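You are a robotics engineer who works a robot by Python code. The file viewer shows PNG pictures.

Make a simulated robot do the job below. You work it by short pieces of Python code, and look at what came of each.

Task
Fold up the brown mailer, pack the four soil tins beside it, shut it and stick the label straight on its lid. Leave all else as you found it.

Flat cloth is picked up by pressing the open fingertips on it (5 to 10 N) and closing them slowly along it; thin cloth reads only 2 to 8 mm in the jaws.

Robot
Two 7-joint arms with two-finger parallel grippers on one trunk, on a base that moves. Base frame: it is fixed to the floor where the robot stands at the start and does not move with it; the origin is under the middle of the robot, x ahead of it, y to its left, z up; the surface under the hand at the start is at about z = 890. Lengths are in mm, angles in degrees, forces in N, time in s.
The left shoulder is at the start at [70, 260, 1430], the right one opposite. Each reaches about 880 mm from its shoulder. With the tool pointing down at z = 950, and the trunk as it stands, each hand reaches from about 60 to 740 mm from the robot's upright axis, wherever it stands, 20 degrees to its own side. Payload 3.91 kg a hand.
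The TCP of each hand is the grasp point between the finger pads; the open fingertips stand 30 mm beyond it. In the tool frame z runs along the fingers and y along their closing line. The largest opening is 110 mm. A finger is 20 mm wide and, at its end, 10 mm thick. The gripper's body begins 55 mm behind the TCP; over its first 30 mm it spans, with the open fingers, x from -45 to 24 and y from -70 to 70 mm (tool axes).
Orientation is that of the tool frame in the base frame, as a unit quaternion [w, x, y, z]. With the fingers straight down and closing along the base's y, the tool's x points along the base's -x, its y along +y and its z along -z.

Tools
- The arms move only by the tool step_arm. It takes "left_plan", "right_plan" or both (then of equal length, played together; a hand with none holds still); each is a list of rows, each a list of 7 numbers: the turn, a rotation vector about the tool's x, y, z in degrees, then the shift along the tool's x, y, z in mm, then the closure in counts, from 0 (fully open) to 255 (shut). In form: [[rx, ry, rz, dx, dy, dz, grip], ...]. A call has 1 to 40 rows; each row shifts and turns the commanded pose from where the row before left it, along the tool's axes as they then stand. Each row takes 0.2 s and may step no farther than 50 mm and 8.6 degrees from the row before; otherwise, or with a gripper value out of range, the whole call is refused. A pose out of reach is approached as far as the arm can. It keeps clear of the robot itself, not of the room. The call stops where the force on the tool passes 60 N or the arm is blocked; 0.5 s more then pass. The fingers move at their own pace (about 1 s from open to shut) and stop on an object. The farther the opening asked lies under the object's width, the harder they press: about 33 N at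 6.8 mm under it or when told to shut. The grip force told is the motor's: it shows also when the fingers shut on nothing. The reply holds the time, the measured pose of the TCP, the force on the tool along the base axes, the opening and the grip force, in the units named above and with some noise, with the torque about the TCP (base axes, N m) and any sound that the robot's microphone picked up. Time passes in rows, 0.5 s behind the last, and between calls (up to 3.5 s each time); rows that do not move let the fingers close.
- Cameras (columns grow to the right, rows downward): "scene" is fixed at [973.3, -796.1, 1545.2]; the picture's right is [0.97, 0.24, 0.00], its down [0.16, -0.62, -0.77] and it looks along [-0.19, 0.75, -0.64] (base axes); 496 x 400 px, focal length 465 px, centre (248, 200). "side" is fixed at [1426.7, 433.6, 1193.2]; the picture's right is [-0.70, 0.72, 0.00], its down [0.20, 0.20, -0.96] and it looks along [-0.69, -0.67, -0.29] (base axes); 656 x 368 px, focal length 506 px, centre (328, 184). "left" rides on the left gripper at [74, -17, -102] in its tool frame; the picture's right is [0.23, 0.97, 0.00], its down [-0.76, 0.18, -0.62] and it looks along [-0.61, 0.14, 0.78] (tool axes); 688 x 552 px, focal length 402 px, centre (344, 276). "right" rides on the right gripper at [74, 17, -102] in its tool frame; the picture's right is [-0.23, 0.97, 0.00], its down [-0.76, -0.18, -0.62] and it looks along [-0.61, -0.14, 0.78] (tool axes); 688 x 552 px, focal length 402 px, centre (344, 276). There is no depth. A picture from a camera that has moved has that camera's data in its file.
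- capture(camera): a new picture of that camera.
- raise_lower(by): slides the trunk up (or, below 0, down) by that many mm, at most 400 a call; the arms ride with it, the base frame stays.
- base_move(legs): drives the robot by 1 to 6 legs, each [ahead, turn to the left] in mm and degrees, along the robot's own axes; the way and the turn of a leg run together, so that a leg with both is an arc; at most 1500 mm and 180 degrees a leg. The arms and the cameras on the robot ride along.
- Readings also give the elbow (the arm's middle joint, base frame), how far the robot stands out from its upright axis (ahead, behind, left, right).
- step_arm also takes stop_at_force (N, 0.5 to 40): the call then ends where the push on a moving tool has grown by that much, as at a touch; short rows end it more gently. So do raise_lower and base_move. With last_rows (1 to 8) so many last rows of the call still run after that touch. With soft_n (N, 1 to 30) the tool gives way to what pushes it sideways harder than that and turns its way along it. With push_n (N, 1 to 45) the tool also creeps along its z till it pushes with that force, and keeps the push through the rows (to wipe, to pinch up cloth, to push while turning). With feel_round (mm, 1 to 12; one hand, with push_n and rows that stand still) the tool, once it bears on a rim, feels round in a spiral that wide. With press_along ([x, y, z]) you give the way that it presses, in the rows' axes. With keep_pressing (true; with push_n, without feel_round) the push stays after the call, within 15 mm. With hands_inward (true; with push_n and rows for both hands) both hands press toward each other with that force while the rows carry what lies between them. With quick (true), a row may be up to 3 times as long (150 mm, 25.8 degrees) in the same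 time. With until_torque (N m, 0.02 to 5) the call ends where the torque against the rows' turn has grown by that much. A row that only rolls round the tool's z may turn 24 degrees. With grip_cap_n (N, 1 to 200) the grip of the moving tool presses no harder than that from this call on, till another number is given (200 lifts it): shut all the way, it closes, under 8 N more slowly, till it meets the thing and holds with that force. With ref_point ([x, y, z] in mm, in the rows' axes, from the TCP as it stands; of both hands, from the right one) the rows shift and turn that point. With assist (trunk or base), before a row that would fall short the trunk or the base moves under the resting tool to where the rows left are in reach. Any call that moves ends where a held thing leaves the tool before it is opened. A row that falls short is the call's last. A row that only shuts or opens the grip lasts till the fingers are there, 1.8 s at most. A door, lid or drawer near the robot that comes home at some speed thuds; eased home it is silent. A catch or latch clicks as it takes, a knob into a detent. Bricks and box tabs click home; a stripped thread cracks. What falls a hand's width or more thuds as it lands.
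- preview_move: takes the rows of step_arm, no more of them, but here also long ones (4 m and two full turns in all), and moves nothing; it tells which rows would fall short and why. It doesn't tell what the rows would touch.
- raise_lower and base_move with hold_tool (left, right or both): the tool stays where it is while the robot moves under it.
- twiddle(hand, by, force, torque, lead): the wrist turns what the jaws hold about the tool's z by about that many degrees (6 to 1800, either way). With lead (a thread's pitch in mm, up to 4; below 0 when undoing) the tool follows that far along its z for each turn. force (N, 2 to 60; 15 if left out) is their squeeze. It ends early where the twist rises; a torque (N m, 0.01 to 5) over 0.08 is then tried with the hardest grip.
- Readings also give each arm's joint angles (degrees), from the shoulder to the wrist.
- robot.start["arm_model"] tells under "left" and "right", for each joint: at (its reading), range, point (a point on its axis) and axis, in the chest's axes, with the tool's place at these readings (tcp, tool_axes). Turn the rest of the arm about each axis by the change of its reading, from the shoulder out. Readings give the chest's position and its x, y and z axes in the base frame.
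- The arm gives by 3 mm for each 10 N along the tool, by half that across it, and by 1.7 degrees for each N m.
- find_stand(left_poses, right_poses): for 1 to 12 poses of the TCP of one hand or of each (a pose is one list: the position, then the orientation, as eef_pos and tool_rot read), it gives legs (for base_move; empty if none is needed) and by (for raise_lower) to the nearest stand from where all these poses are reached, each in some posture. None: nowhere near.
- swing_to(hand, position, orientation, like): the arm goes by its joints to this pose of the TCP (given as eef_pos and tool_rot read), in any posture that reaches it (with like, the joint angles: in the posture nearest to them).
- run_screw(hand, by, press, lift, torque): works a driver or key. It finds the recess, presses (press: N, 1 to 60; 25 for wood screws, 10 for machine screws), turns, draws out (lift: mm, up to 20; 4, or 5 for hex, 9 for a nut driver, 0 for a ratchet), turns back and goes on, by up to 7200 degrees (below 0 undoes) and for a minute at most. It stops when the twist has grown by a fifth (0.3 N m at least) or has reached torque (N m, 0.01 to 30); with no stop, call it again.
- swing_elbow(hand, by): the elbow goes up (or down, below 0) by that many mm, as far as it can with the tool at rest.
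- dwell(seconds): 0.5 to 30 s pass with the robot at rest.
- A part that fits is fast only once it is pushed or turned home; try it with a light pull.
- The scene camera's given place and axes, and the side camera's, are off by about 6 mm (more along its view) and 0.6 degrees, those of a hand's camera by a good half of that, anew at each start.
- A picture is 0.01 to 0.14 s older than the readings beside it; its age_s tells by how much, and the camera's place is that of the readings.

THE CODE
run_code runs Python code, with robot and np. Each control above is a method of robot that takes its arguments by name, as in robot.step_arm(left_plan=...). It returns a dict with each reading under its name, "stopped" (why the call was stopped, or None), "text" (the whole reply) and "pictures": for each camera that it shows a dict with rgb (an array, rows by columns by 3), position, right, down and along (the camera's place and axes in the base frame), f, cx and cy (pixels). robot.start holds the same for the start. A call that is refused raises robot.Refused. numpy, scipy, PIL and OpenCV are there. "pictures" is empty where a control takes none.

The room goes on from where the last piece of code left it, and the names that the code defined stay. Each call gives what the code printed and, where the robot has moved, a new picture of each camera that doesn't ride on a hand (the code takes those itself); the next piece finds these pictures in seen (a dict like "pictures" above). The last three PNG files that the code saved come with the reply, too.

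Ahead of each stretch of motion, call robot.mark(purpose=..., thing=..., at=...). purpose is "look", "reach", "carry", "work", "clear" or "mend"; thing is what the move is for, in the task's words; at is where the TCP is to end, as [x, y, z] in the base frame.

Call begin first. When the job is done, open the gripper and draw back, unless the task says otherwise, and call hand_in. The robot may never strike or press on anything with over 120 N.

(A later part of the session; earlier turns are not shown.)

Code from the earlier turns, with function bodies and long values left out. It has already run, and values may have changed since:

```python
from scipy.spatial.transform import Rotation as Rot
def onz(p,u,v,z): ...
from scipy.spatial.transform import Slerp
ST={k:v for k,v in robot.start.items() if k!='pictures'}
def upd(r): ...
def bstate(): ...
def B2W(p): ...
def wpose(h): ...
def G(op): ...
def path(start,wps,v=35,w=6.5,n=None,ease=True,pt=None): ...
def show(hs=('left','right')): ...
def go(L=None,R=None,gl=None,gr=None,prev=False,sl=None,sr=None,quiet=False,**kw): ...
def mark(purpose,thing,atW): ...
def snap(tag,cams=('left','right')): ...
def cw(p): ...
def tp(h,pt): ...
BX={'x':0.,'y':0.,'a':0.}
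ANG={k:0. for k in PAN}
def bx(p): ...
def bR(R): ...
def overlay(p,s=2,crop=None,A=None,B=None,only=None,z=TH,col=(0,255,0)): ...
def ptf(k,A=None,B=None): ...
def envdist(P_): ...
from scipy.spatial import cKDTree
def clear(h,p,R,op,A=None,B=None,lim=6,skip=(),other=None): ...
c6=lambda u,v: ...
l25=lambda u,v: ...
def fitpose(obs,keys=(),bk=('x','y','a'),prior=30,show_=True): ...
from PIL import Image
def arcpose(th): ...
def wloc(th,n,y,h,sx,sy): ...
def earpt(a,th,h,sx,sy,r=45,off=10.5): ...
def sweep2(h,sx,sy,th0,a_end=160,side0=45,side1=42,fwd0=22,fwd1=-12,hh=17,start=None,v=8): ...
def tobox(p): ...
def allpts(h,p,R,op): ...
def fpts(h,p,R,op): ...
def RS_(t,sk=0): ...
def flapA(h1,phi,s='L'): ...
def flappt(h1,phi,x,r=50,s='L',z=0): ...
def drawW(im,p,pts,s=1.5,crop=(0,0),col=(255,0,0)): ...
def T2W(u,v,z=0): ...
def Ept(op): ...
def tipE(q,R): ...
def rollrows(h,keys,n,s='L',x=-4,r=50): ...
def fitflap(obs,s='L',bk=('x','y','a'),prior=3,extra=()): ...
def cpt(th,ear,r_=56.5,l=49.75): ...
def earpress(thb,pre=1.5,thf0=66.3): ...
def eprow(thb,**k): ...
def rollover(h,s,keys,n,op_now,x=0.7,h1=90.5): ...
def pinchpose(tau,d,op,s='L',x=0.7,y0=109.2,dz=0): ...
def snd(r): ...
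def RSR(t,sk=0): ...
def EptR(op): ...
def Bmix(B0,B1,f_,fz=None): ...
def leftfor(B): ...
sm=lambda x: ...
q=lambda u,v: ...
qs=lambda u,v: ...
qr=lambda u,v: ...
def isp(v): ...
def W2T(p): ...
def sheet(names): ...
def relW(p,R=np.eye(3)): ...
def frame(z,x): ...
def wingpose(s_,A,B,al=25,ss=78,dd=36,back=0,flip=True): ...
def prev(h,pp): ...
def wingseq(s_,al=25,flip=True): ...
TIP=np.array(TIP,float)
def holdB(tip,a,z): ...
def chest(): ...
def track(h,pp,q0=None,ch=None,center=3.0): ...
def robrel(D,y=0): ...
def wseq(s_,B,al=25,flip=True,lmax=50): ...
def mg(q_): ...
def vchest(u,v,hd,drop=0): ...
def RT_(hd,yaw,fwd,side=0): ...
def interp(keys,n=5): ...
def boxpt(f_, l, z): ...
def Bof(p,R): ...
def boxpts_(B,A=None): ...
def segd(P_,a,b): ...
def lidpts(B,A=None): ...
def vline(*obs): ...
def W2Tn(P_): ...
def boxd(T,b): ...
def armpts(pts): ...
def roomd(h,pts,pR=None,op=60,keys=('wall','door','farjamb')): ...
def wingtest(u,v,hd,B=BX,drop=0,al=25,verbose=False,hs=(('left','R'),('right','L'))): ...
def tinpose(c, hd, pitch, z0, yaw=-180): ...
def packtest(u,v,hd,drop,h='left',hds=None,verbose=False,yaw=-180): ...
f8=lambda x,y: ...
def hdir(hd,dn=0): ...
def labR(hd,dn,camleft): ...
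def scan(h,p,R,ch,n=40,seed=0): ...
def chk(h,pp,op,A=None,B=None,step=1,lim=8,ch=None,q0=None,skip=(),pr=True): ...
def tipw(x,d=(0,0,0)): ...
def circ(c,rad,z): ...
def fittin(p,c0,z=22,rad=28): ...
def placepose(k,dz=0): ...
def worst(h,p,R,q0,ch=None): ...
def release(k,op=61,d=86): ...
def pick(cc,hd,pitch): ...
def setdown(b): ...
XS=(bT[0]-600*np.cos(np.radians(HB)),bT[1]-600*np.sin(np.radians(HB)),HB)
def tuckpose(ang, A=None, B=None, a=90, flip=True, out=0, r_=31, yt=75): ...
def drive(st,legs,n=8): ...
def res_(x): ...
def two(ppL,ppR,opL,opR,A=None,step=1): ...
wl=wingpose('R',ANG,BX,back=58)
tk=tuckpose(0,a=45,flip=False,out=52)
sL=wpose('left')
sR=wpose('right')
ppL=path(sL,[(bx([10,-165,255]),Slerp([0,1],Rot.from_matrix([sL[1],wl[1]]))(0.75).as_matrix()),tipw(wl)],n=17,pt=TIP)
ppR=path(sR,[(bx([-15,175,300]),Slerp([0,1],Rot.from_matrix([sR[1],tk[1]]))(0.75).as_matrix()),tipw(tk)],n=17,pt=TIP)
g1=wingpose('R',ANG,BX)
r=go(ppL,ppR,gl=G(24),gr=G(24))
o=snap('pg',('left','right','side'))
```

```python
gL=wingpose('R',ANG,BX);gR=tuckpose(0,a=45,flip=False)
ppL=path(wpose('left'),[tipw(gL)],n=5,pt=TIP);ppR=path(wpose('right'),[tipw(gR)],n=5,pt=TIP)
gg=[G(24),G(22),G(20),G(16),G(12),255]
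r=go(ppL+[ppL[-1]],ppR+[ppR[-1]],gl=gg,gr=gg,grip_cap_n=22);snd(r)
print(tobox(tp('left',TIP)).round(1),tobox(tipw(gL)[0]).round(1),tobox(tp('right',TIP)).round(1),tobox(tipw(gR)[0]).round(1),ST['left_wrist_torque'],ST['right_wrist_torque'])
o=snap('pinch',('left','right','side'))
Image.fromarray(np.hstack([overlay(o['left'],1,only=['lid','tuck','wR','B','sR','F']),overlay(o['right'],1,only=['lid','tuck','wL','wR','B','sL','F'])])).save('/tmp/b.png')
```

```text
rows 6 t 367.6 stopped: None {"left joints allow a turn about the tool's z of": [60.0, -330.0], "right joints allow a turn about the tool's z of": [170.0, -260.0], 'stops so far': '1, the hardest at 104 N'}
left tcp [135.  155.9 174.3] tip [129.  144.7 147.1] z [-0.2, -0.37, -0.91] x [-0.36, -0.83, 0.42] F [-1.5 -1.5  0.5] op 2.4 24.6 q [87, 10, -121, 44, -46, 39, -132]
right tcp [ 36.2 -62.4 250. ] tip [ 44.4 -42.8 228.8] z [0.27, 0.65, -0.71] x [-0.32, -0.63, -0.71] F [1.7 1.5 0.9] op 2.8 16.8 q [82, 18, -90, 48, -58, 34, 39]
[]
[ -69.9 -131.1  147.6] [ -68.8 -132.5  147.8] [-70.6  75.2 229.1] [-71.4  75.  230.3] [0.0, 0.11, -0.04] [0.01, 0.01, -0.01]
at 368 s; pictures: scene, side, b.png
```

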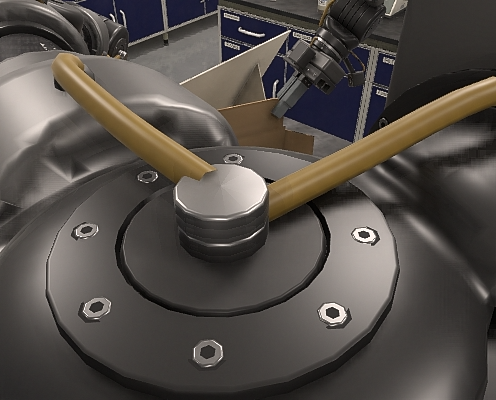

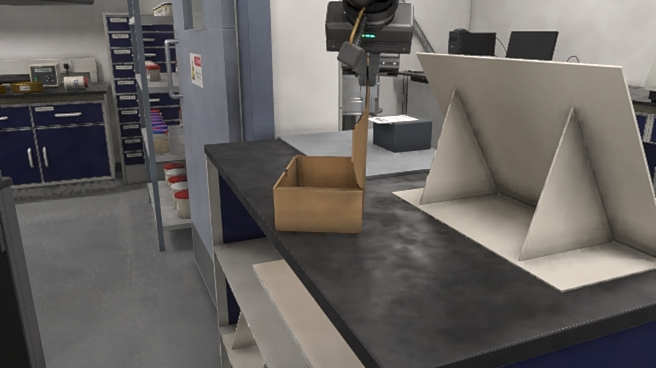

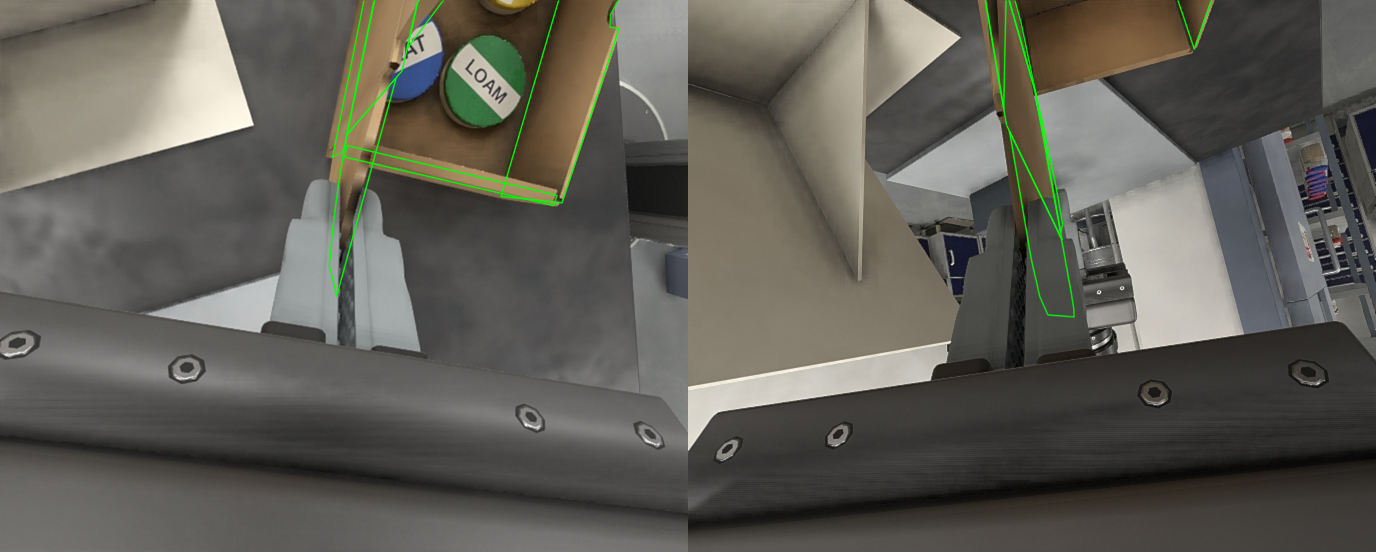

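```python
def carry(k,s,A0,A1,B=None,d=np.zeros(3)):
    R0,t0=ptf(k,A0,B);R1,t1=ptf(k,A1,B);M=R1@R0.T;return M@(s[0]-t0-d)+t1+d,M@s[1]
def ease(n): x=np.arange(1,n+1)/n;return 0.6*x+0.4*(3*x*x-2*x**3)
sR0=wpose('right');dX=bR(np.eye(3))@[0.6,0,0]
ppR=[carry('tuck',sR0,ANG,dict(ANG,tuck=109*x),d=dX) for x in ease(16)]
prev('right',ppR)
mark('work','tuck flap of the mailer',ppR[-1][0])
r=go(None,ppR);snd(r);print(ST['left_wrist_torque'],ST['right_wrist_torque'])
ANG['tuck']=108
o=snap('tuckfold',('left','right','side'))
Image.fromarray(np.hstack([overlay(o['left'],1,only=['lid','tuck','wR','B','sR','F']),overlay(o['right'],1,only=['lid','tuck','wL','wR','B','sL','F'])])).save('/tmp/b.png')
Image.fromarray(overlay(o['side'],4,(230,20,430,250),only=['lid','tuck','wL','oL'])).save('/tmp/a.png')
```

```text
right 16 every row is in reach
rows 16 t 371.2 stopped: None {"right joints allow a turn about the tool's z of": [290.0, -150.0], 'stops so far': '1, the hardest at 104 N'}
left tcp [135.  155.2 175.3] tip [129.1 144.  148.1] z [-0.2, -0.37, -0.91] x [-0.37, -0.83, 0.42] F [-0.3 -1.6 -0.1] op 2.4 20.2 q [87, 10, -121, 44, -47, 39, -132]
right tcp [ -8.6 -43.7 182.6] tip [ 18.6 -32.7 188.9] z [0.91, 0.37, 0.21] x [0.33, -0.92, 0.21] F [ 2.5 -0.2  1.4] op 2.3 20.7 q [41, 29, -88, 74, 41, 17, -43]
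[]
[0.13, 0.27, -0.02] [-0.07, -0.07, 0.04]
at 371 s; pictures: scene, side, b.png, a.png
```

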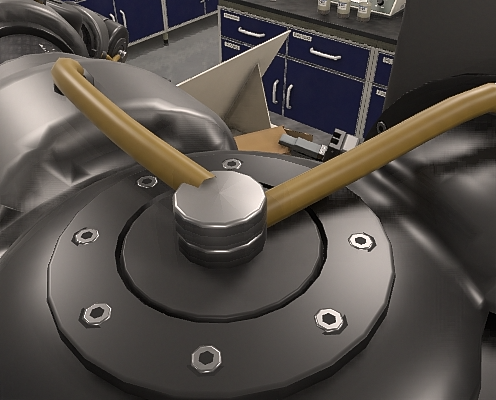

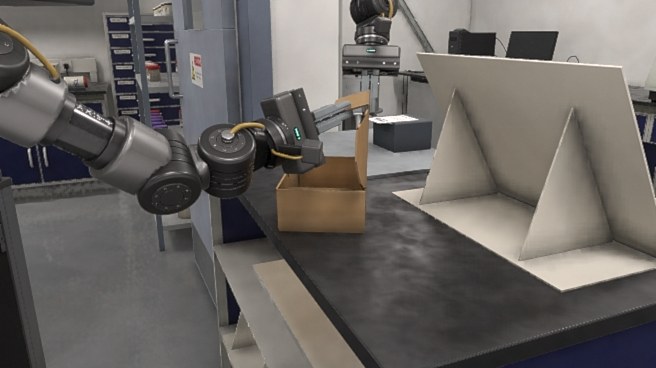

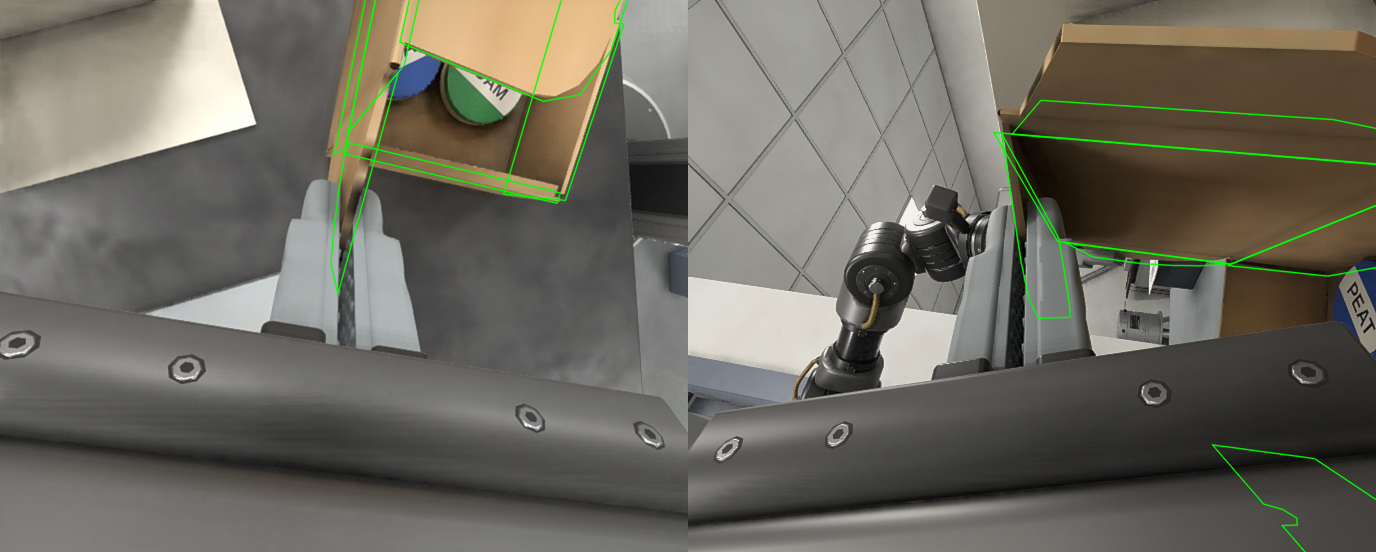

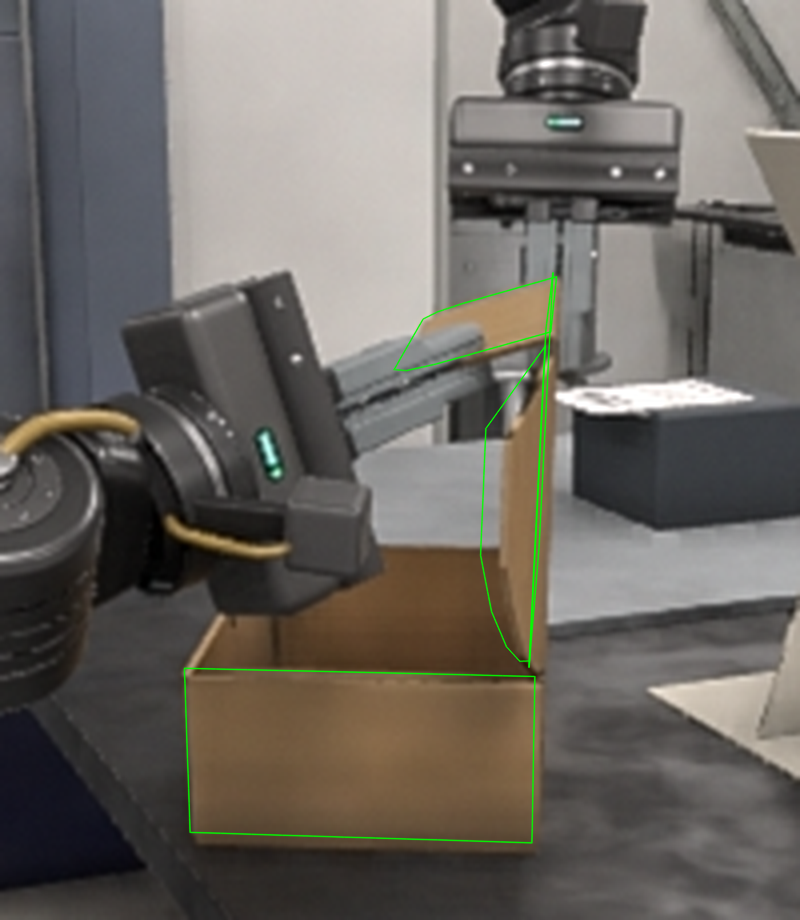

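```python
ANG['wL']=12
back=[carry('tuck',sR0,dict(ANG,tuck=0),dict(ANG,tuck=109-57*x),d=dX) for x in ease(8)]
s1=back[-1];A48=dict(ANG,tuck=48)
wr=wingpose('L',A48,BX,back=58)
Rm=Slerp([0,1],Rot.from_matrix([s1[1],wr[1]]))
out=path(s1,[(tipw(s1,-s1[1][:,2]*38)[0],Rm(0.04).as_matrix()),(bx([-30,165,250]),Rm(0.5).as_matrix()),tipw(wr)],pt=TIP,v=30,w=7)
print(len(out))
tR=track('right',back);tR=chk('right',out,16,A48,q0=tR[-1][0],step=2)
prev('right',back+[s1]+out)
for th in (48,54):
  print('tuck',th)
  for l,w in [(0,45),(0,70),(0,85),(0,95),(20,95),(35,95),(42,95),(48,92),(52,90)]:
    A_=dict(ANG,tuck=th,lid=l,wL=w,wR=w);a1=wingpose('R',A_,BX);a2=wingpose('L',A_,BX)
    print(l,w,clear('left',*a1,3,A_,lim=14,skip=('wR',),other=('right',*a2,3)))
```

```text
25
0 [823. 281. 227.] q [51, 40, -63, 99, -29, -14, 4] e 0.0 arm-box 109 arm-room 267 hand-room 484 [('f-', 'tuck', 1.7)]
2 [841. 294. 237.] q [53, 43, -63, 100, -31, -9, -1] e 0.0 arm-box 134 arm-room 282 hand-room 509 []
4 [848. 307. 242.] q [56, 45, -65, 98, -34, -1, -10] e 0.0 arm-box 149 arm-room 284 hand-room 526 []
6 [855. 321. 245.] q [60, 46, -67, 94, -37, 6, -21] e 0.0 arm-box 163 arm-room 282 hand-room 541 []
8 [860. 334. 248.] q [65, 46, -71, 89, -42, 13, -33] e 0.0 arm-box 173 arm-room 278 hand-room 553 []
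10 [862. 343. 250.] q [70, 44, -75, 84, -46, 19, -46] e 0.0 arm-box 180 arm-room 271 hand-room 561 []
12 [863. 347. 250.] q [76, 42, -81, 80, -50, 23, -60] e 0.0 arm-box 184 arm-room 262 hand-room 564 []
14 [862. 348. 247.] q [81, 39, -86, 77, -53, 25, -72] e 0.0 arm-box 182 arm-room 252 hand-room 562 []
16 [858. 349. 240.] q [85, 36, -92, 74, -54, 26, -84] e 0.0 arm-box 175 arm-room 240 hand-room 557 []
18 [853. 350. 231.] q [87, 32, -97, 71, -55, 26, -95] e 0.0 arm-box 164 arm-room 228 hand-room 552 []
20 [847. 350. 220.] q [89, 29, -102, 69, -55, 25, -104] e 0.0 arm-box 152 arm-room 217 hand-room 547 []
22 [840. 351. 210.] q [90, 27, -104, 68, -55, 23, -112] e 0.0 arm-box 140 arm-room 207 hand-room 541 []
24 [834. 351. 201.] q [90, 25, -106, 67, -54, 21, -119] e 0.0 arm-box 129 arm-room 198 hand-room 537 []
right 34 every row is in reach
tuck 48
0 45 []
0 70 [('body', 'tuck', 13.3)]
0 85 [('body', 'tuck', 7.1)]
0 95 [('body', 'tuck', 0.7)]
20 95 [('body', 'tuck', 0.7)]
35 95 [('body', 'tuck', 0.7)]
42 95 [('body', 'tuck', 0.7)]
48 92 [('body', 'tuck', 3.0)]
52 90 [('f+', 'sR', 11.9), ('f+', 'iR', 12.5), ('f-', 'oR', 11.3), ('f-', 'sR', 10.0), ('f-', 'iR', 11.3), ('body', 'tuck', 5.0)]
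tuck 54
0 45 []
0 70 [('body', 'tuck', 9.8)]
0 85 [('f+', 'tuck', 13.3), ('body', 'tuck', 1.3)]
0 95 [('f+', 'tuck', 8.6), ('body', 'tuck', -1.3)]
20 95 [('f+', 'tuck', 8.6), ('body', 'tuck', -1.3)]
35 95 [('f+', 'tuck', 8.6), ('body', 'tuck', -1.3)]
42 95 [('f+', 'tuck', 8.6), ('body', 'tuck', -1.3)]
48 92 [('f+', 'tuck', 9.8), ('body', 'tuck', -1.3)]
52 90 [('f+', 'tuck', 10.8), ('f+', 'sR', 11.9), ('f+', 'iR', 12.5), ('f-', 'oR', 11.3), ('f-', 'sR', 10.0), ('f-', 'iR', 11.3), ('body', 'tuck', -0.5)]
at 371 s; pictures: scene, side
```

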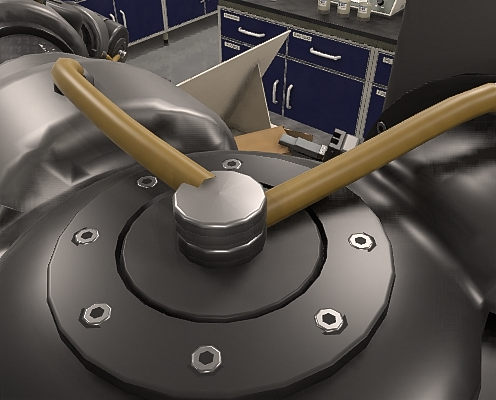

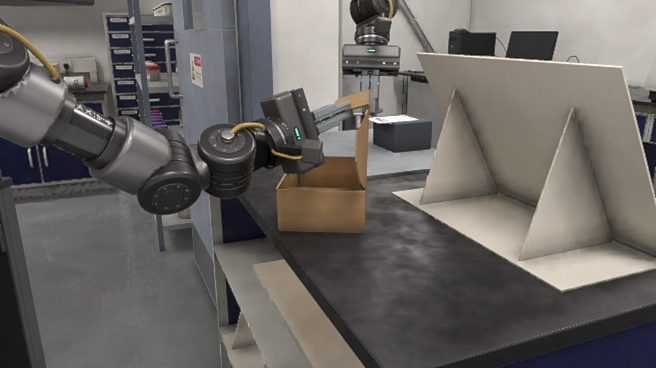

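```python
r=go(None,back,quiet=True);snd(r);print(ST['right_wrist_torque'],np.array(ST['right_ft_force']))
mark('reach','right lid wing of the mailer',wingpose('L',A48,BX)[0])
gr=[G(16)]*4+list(np.linspace(G(19),G(24),3))
r=go(None,[s1]+out,gr=gr,sr=s1);snd(r)
ANG['tuck']=48
o=snap('wpg',('left','right','side'))
Image.fromarray(overlay(o['left'],2,only=['lid','tuck','wR','B','sR','F'])).save('/tmp/a.png');Image.fromarray(overlay(o['right'],2,only=['lid','tuck','wL','B','sL','F'])).save('/tmp/b.png')
Image.fromarray(overlay(o['side'],4,(230,20,430,250),only=['lid','tuck','wL','oL'])).save('/tmp/c.png')
```

```text
rows 8 t 373.2 stopped: None {"right joints allow a turn about the tool's z of": [200.0, -210.0], 'stops so far': '1, the hardest at 104 N'}
[]
[-0.02, -0.03, -0.03] [ 1.1  1.5 -1.1]
rows 26 t 379.2 stopped: None {"right joints allow a turn about the tool's z of": [310.0, -80.0], 'stops so far': '1, the hardest at 104 N'}
left tcp [135.5 156.4 175.7] tip [129.5 145.  148.6] z [-0.2, -0.38, -0.9] x [-0.36, -0.83, 0.43] F [ 0.4  0.2 -0.7] op 2.4 20.0 q [87, 10, -121, 44, -46, 40, -132]
right tcp [  -9.5 -120.7  228.5] tip [  -2.7 -110.3  201.2] z [0.23, 0.35, -0.91] x [0.55, 0.72, 0.42] F [-0.8 -0.5  0.7] op 24.4 0.1 q [98, 23, -127, 72, -36, 27, -106]
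[]
at 379 s; pictures: scene, side, a.png, b.png, c.png
```

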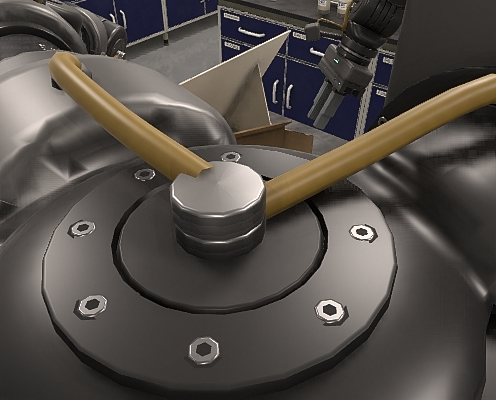

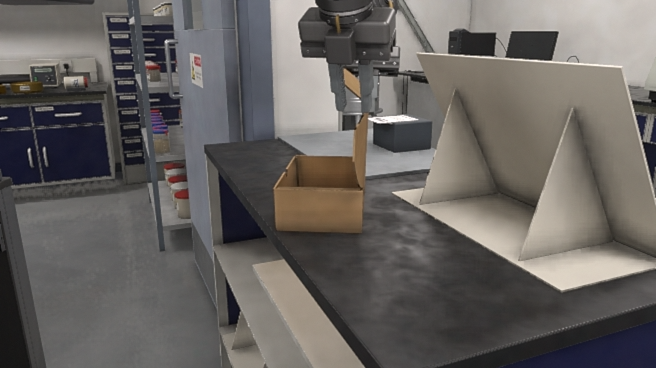

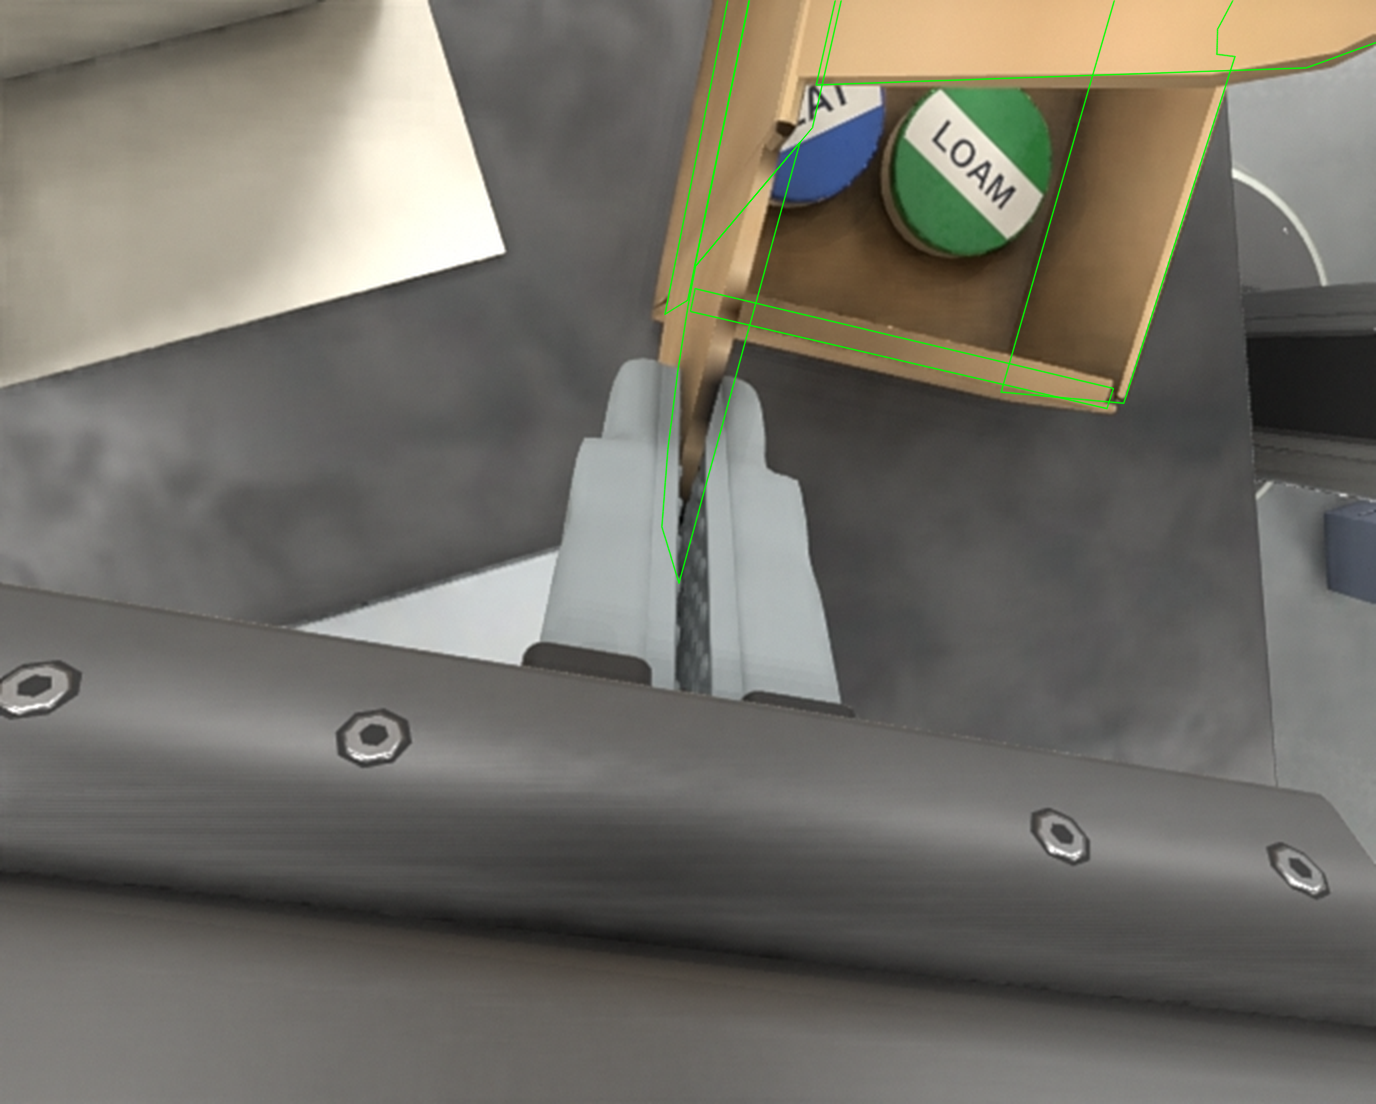

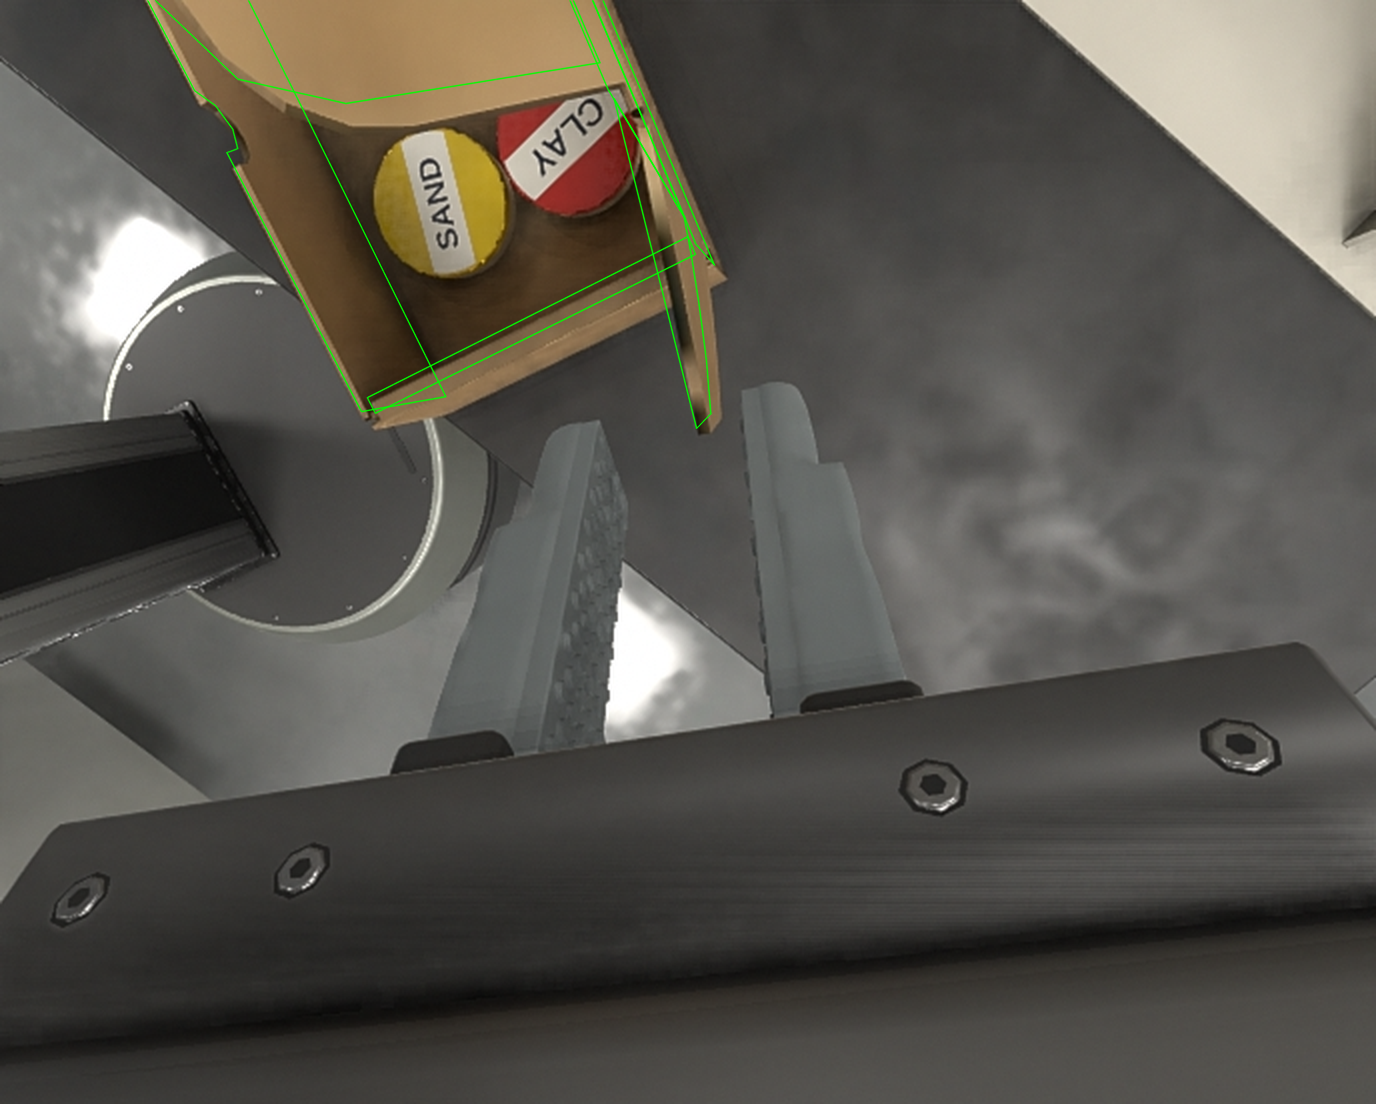

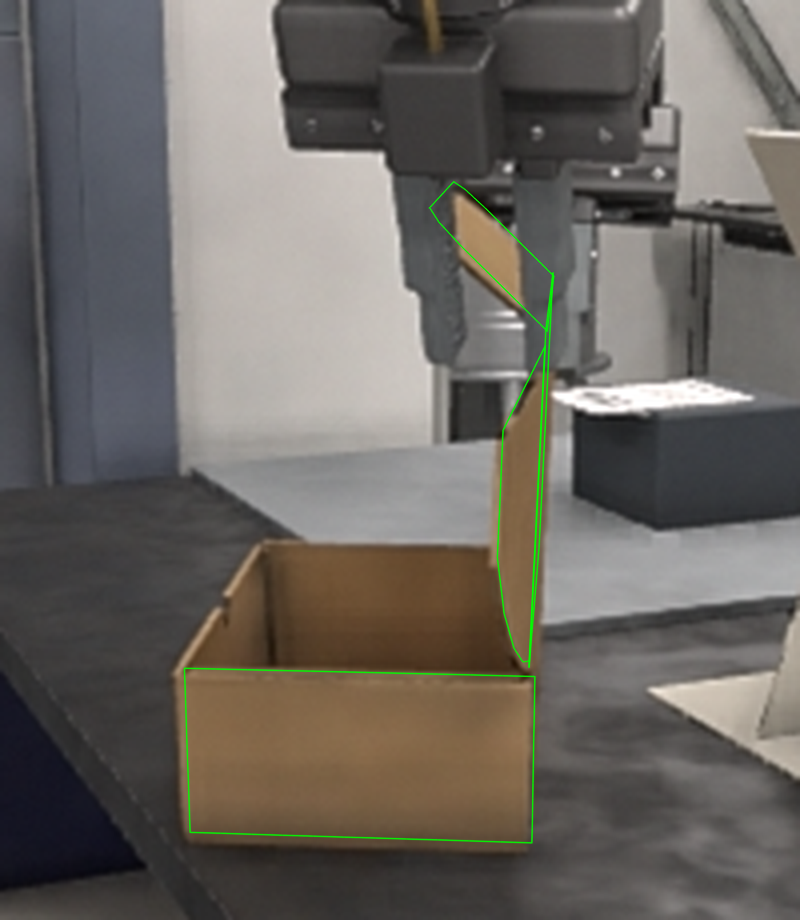

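```python
def grid(p,crop,s,name):
    im=np.array(Image.fromarray(p['rgb']).crop(crop).resize(((crop[2]-crop[0])*s,(crop[3]-crop[1])*s),Image.BICUBIC)).astype(float)
    im=np.clip(255*(im/255)**0.8,0,255).astype(np.uint8);Image.fromarray(im).save(name)
grid(o['right'],(90,30,380,230),4,'/tmp/a.png');grid(o['left'],(310,20,630,220),4,'/tmp/b.png')
```

```text
at 379 s; pictures: a.png, b.png
```

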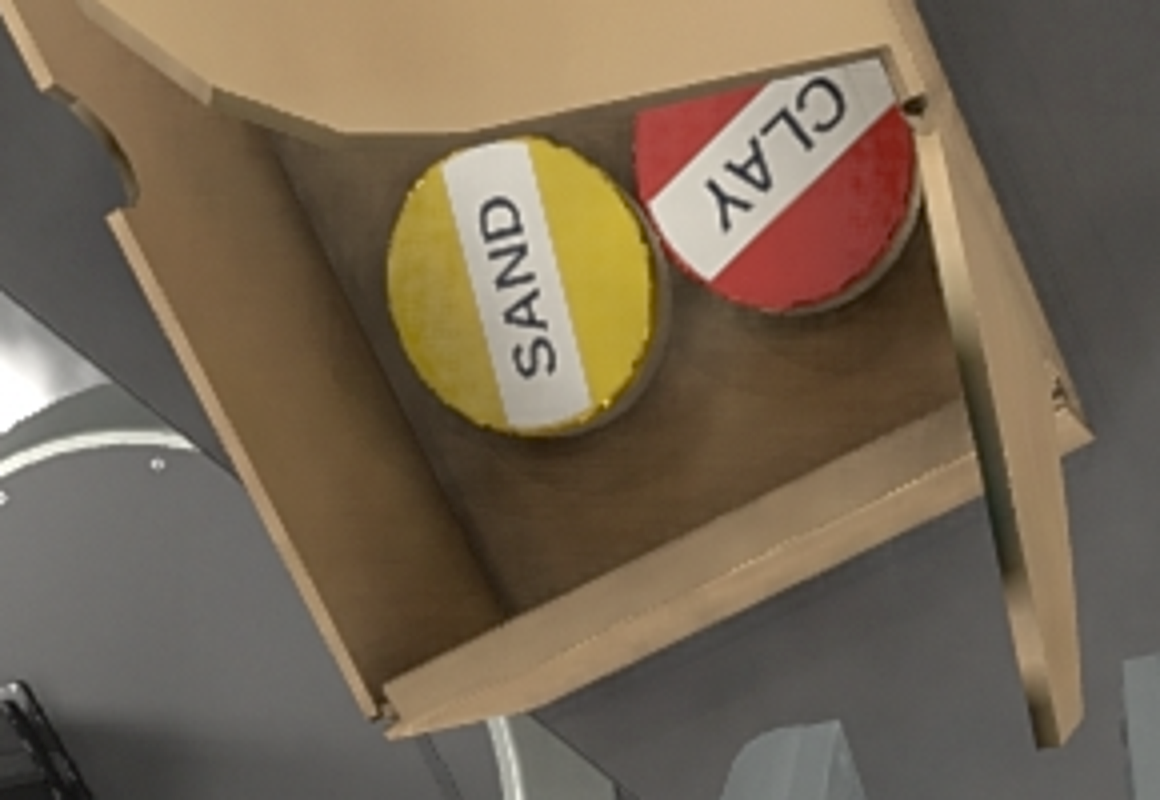

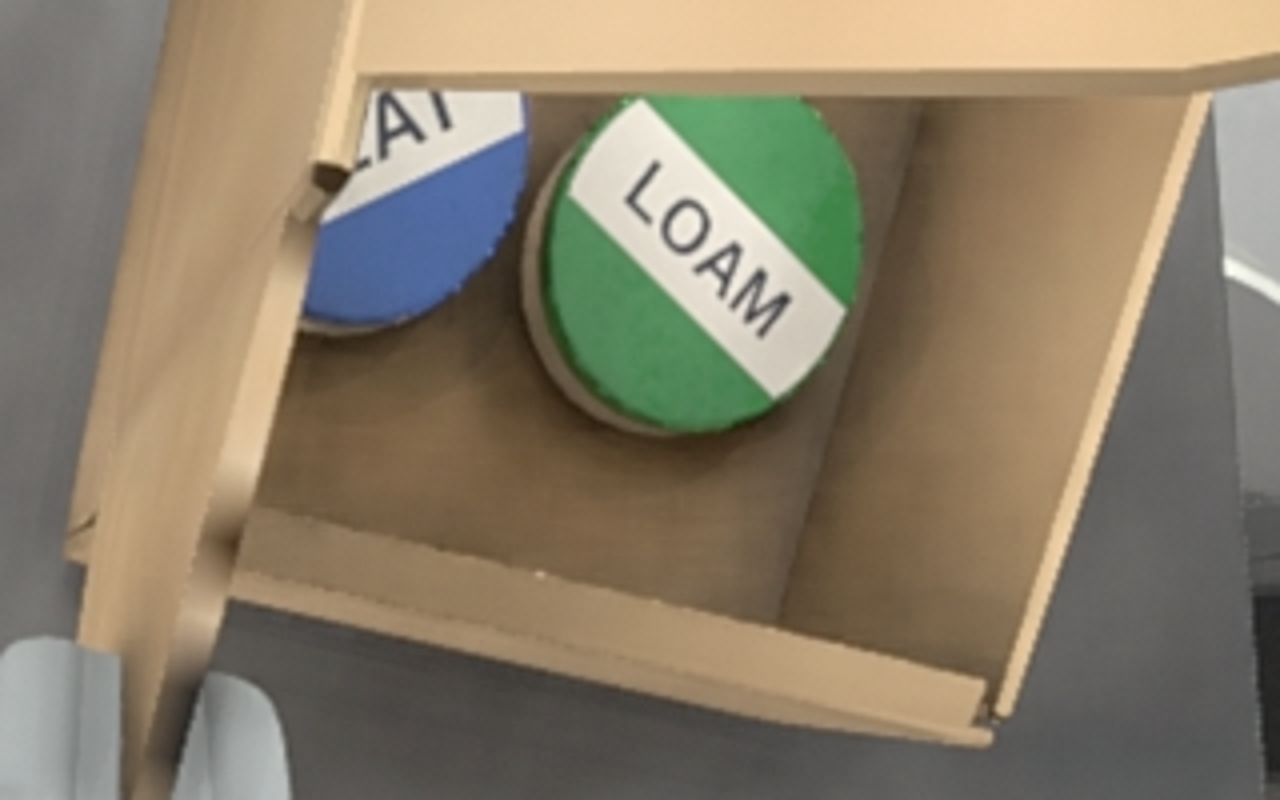

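```python
pR,pL=o['right'],o['left']
fr=lambda x,y:np.array([90+x/4,30+y/4]);fl=lambda x,y:np.array([310+x/4,20+y/4])
obR=[(pR,'F',(133.5,105,1.35),fr(372,714)),(pR,'F',(133.5,10.5,1.35),fr(114,212)),(pR,'F',(133.5,-10.5,1.35),fr(45,86)),(pR,'oL',(67.5,175.5,0),fr(389,738)),(pR,'oL',(-67.5,175.5,0),fr(1095,435)),
(pR,'lid',(-264,96.5,1.35),fr(912,100)),(pR,'tuck',(-308,92,1.35),fr(342,138)),(pR,'tuck',(-320,87,1.35),fr(210,97)),(pR,'wL',(-237,156,1.35),fr(1050,747)),(pR,'wL',(-192,156,0),fr(1083,718)),(pR,'lid',(-258,96.5,1.35),fr(925,137))]
obL=[(pL,'F',(133.5,-105,1.35),fl(1003,712)),(pL,'oR',(67.5,-175.5,0),fl(992,745)),(pL,'oR',(-67.5,-175.5,0),fl(66,557)),(pL,'lid',(-264,-96.5,1.35),fl(332,170)),(pL,'tuck',(-308,-92,1.35),fl(1185,80)),(pL,'lid',(-258,-96.5,1.35),fl(305,215))]
B0,A0=dict(BX),dict(ANG)
for nm,ob,ks in (('R',obR,('lid','tuck','wL','F')),('L',obL,('lid','tuck')),('both',obR+obL,('lid','tuck','wL','F'))):
    for bk in (('x','y','a'),('x','y','a','z')):
        BX.update(B0);ANG.update(A0);print(nm,end=' ');fitpose(ob,ks,bk)
BX.update(B0);ANG.update(A0);print(B0)
```

```text
R pose {'x': 12.1, 'y': 49.0, 'a': 155.1, 'lid': -1.1, 'tuck': 48.4, 'wL': 14.9, 'F': 86.6}
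res [2.1 1.3 0.4 1.  5.3 0.3 3.7 2.8 3.2 2.6 1.4]
R pose {'x': 10.9, 'y': 51.0, 'a': 155.1, 'z': -3.8, 'lid': -1.9, 'tuck': 49.3, 'wL': 13.8, 'F': 86.7}
res [1.1 0.8 0.9 0.9 6.5 0.2 5.  1.1 1.8 1.4 1.5]
L pose {'x': 15.4, 'y': 52.8, 'a': 156.6, 'lid': -1.3, 'tuck': 52.1}
res [0.6 1.1 3.5 1.5 6.8 0.8]
L pose {'x': 15.7, 'y': 52.7, 'a': 156.7, 'z': 0.3, 'lid': -1.3, 'tuck': 52.2}
res [0.6 1.1 3.3 1.4 7.  0.8]
both pose {'x': 12.6, 'y': 51.4, 'a': 155.6, 'lid': -1.5, 'tuck': 57.7, 'wL': 15.2, 'F': 87.4}
res [0.7 3.8 3.1 1.9 8.6 4.  2.6 3.9 0.2 0.6 5.6 1.  2.3 6.2 3.5 8.  4.4]
both pose {'x': 8.8, 'y': 53.7, 'a': 155.5, 'z': -7.2, 'lid': -2.6, 'tuck': 51.8, 'wL': 12.8, 'F': 87.4}
res [0.3 0.6 1.8 1.4 9.2 1.1 5.4 0.5 0.6 0.8 2.8 1.1 1.9 8.2 0.7 2.3 1.4]
{'x': 11.2, 'y': 54.6, 'a': 155.5, 'z': 0, 'p': 0, 'r': 0}
at 379 s; pictures: none, as the robot has not moved
```

```python
obR2=[x for i,x in enumerate(obR) if i not in (4,6)];obL2=[x for i,x in enumerate(obL) if i not in (2,4)]
for nm,ob,ks in (('R',obR2,('lid','tuck','wL','F')),('L',obL2,('lid',)),('both',obR2+obL2,('lid','tuck','wL','F'))):
    for bk in (('x','y','a'),('x','y','a','z')):
        BX.update(B0);ANG.update(A0);print(nm,end=' ');fitpose(ob,ks,bk)
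BX.update(B0);ANG.update(A0)
# lid corners and front corners seen by each camera, put on their nominal heights
for nm,p_,uv,z in (('R lid',pR,fr(912,100),199.3),('L lid',pL,fl(332,170),199.3),('R F',pR,fr(372,714),68.8),('L F',pL,fl(1003,712),68.8)):
    print(nm,[tobox(onz(cw(p_),*uv,z+dz)).round(1) for dz in (0,-4)])
```

```text
R pose {'x': 11.2, 'y': 49.5, 'a': 155.3, 'lid': -1.6, 'tuck': 49.6, 'wL': 14.8, 'F': 87.4}
res [2.  1.4 0.3 0.6 0.5 2.7 2.8 2.3 2. ]
R pose {'x': 9.7, 'y': 52.5, 'a': 155.1, 'z': -6.0, 'lid': -2.5, 'tuck': 50.4, 'wL': 13.1, 'F': 87.2}
res [0.5 0.5 1.4 1.2 0.1 0.  0.8 0.6 1.8]
L pose {'x': 14.5, 'y': 52.9, 'a': 156.4, 'lid': -1.2}
res [0.8 0.8 0.5 0.5]
L pose {'x': 22.1, 'y': 51.4, 'a': 157.2, 'z': 8.8, 'lid': 0.9}
res [0.7 0.7 0.4 0.4]
both pose {'x': 11.7, 'y': 51.0, 'a': 155.6, 'lid': -1.7, 'tuck': 53.5, 'wL': 14.9, 'F': 87.9}
res [0.8 2.9 2.1 0.9 2.8 3.5 0.8 0.4 4.4 1.7 3.  4.6 5.5]
both pose {'x': 7.9, 'y': 53.9, 'a': 155.5, 'z': -7.1, 'lid': -3.0, 'tuck': 51.3, 'wL': 12.6, 'F': 88.3}
res [0.5 0.6 2.1 1.1 1.  0.2 0.5 0.7 2.7 0.7 1.1 0.6 1.5]
R lid [array([-72. , 101.5, 199.3]), array([-71.8, 100.2, 195.3])]
L lid [array([-71.9, -97. , 199.3]), array([-71.2, -95.8, 195.3])]
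R F [array([ 66.9, 107.6,  68.8]), array([ 69.1, 107. ,  64.8])]
L F [array([  66.4, -103.2,   68.8]), array([  69.2, -102.9,   64.8])]
at 379 s; pictures: none, as the robot has not moved
```

```python
BR=dict(BX,x=10.4,y=51.0,a=155.2,z=-3.0);BL=dict(BX,x=12.6,y=53.6,a=155.7,z=-1.0)
ANG.update(lid=-1.9,tuck=49,wL=14,wR=0);BX.update(x=11.5,y=52.5,a=155.5)
gR=wingpose('L',ANG,BR)
ppR=path(wpose('right'),[tipw(gR)],n=5,pt=TIP)
r=go(None,ppR+[ppR[-1]],gr=[G(24),G(22),G(20),G(16),G(12),255],grip_cap_n=20);snd(r)
print(tobox(tp('right',TIP)).round(1),tobox(tipw(gR)[0]).round(1),ST['left_wrist_torque'],ST['right_wrist_torque'])
sL0,sR0=wpose('left'),wpose('right');Aw0=dict(ANG)
def wst(f,l,w=93): 
    A1_=dict(Aw0,lid=l,wL=Aw0['wL']+(w-Aw0['wL'])*f,wR=Aw0['wR']+(w-Aw0['wR'])*f)
    return carry('wR',sL0,Aw0,A1_,BL),carry('wL',sR0,Aw0,A1_,BR),A1_
S1=[wst(x,-1.9+14*x**2) for x in ease(15)];S2=[wst(1,12.1+36*x) for x in ease(10)]
ppL=[s[0] for s in S1+S2];ppR=[s[1] for s in S1+S2]
go(ppL,ppR,prev=True);two(ppL,ppR,3,3,step=3)
for h,pp in (('left',ppL),('right',ppR)):
    t_=track(h,pp)
    for i in (4,9,14,19,24): print(h,i,t_[i][0].round(0),round(t_[i][1],1),int(roomd(h,t_[i][2])),clear(h,*pp[i],3,(S1+S2)[i][2],lim=10,skip=('wL','wR')))
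    print(W2Tn(t_[-1][2]).round(0)[3:].tolist())
```

```text
rows 6 t 381.1 stopped: None {"right joints allow a turn about the tool's z of": [320.0, -80.0], 'stops so far': '1, the hardest at 104 N'}
left tcp [135.2 156.5 175.8] tip [129.1 145.2 148.7] z [-0.2, -0.38, -0.9] x [-0.36, -0.83, 0.43] F [ 1.7 -1.1  0.3] op 2.4 19.4 q [87, 10, -121, 43, -46, 40, -132]
right tcp [   6.5 -102.1  171.6] tip [ 13.6 -91.7 144.4] z [0.24, 0.35, -0.91] x [0.58, 0.7, 0.42] F [0.1 0.2 1.2] op 2.5 15.6 q [91, 18, -126, 64, -33, 26, -105]
[]
[-61.7 130.6 144.8] [-59.6 133.6 145.1] [0.11, -0.16, 0.05] [0.0, 0.0, 0.06]
PREVIEW 25 every row is in reach
hands [197, 204, 178, 125, 86, 64, 64, 63, 63]
left 4 [  81.   22.  -97.   69.  -53.    3. -106.] 0.0 127 []
left 9 [ 74.  23. -90.  89. -58. -33. -62.] 0.0 119 []
left 14 [ 75.  14. -97.  90. -68. -50. -18.] 0.0 178 [('body', 'tuck', 0.3)]
left 19 [  67.   19. -105.  100.  -32.  -77.  -42.] 0.0 141 [('body', 'tuck', 0.6)]
left 24 [  72.    1. -135.   91.  -47.  -91.    4.] 0.0 237 [('body', 'tuck', 0.9)]
[[865.0, -120.0, 401.0], [955.0, 18.0, 234.0], [975.0, 6.0, 161.0], [928.0, 28.0, 145.0]]
right 4 [ 78.  26. -93.  76. -54.  -7. -94.] 0.0 674 []
right 9 [ 74.  24. -90.  90. -59. -35. -56.] 0.0 674 []
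right 14 [ 76.  16. -98.  92. -68. -50. -16.] 0.0 614 [('body', 'tuck', 0.8)]
right 19 [  67.   20. -105.  100.  -34.  -78.  -39.] 0.0 601 [('body', 'tuck', 1.6)]
right 24 [  71.    3. -133.   91.  -50.  -92.    6.] 0.0 596 [('body', 'tuck', 2.3)]
[[1090.0, 334.0, 394.0], [1030.0, 176.0, 232.0], [1055.0, 168.0, 159.0], [1009.0, 193.0, 143.0]]
at 381 s; pictures: scene, side
```

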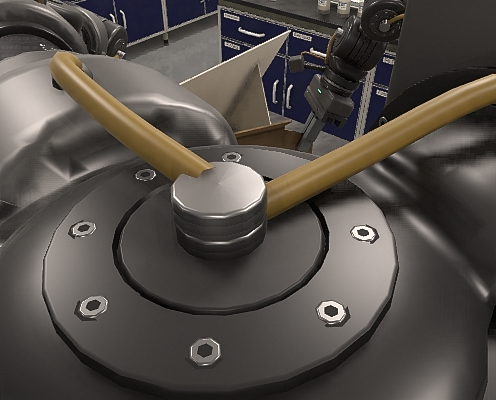

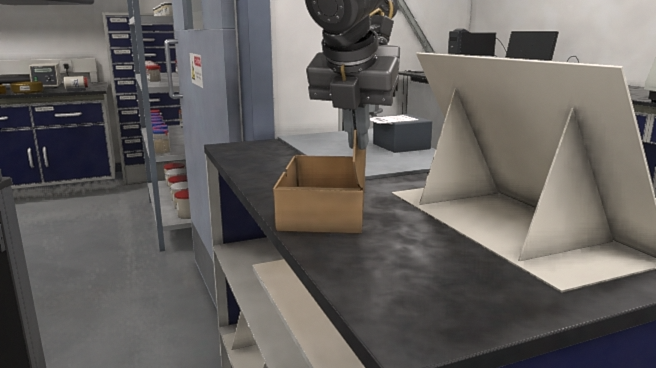

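```python
mark('work','lid wings of the mailer',ppR[-1][0])
r=go(ppL[:15],ppR[:15],stop_at_force=16);snd(r);print(ST['left_wrist_torque'],ST['right_wrist_torque'])
if r['stopped'] is None: ANG.update(S1[-1][2])
o=snap('wfold',('left','right','side'))
Image.fromarray(overlay(o['left'],2,only=['lid','tuck','wR','B','sR','F'],B=BL)).save('/tmp/a.png');Image.fromarray(overlay(o['right'],2,only=['lid','tuck','wL','B','sL','F'],B=BR)).save('/tmp/b.png')
Image.fromarray(overlay(o['side'],4,(230,20,430,250),only=['lid','tuck','wL','oL'])).save('/tmp/c.png')
```

```text
rows 15 t 385.5 stopped: None {"left joints allow a turn about the tool's z of": [180.0, -360.0], "right joints allow a turn about the tool's z of": [360.0, -180.0], 'stops so far': '1, the hardest at 104 N'}
left tcp [ 49.6 136.7 162.1] tip [ 66.3 129.7 138.2] z [0.56, -0.23, -0.8] x [0.74, -0.29, 0.6] F [-2.  -3.6  4.3] op 2.4 20.7 q [74, 14, -95, 90, -68, -51, -20]
right tcp [-30.9 -36.3 159.1] tip [-14.7 -44.3 135.1] z [0.54, -0.27, -0.8] x [0.71, -0.37, 0.6] F [ 2.   4.7 -0.4] op 2.4 20.5 q [84, 13, -112, 94, -61, -44, -8]
[]
[-0.03, -0.18, -0.3] [0.02, 0.04, 0.33]
at 386 s; pictures: scene, side, a.png, b.png, c.png
```

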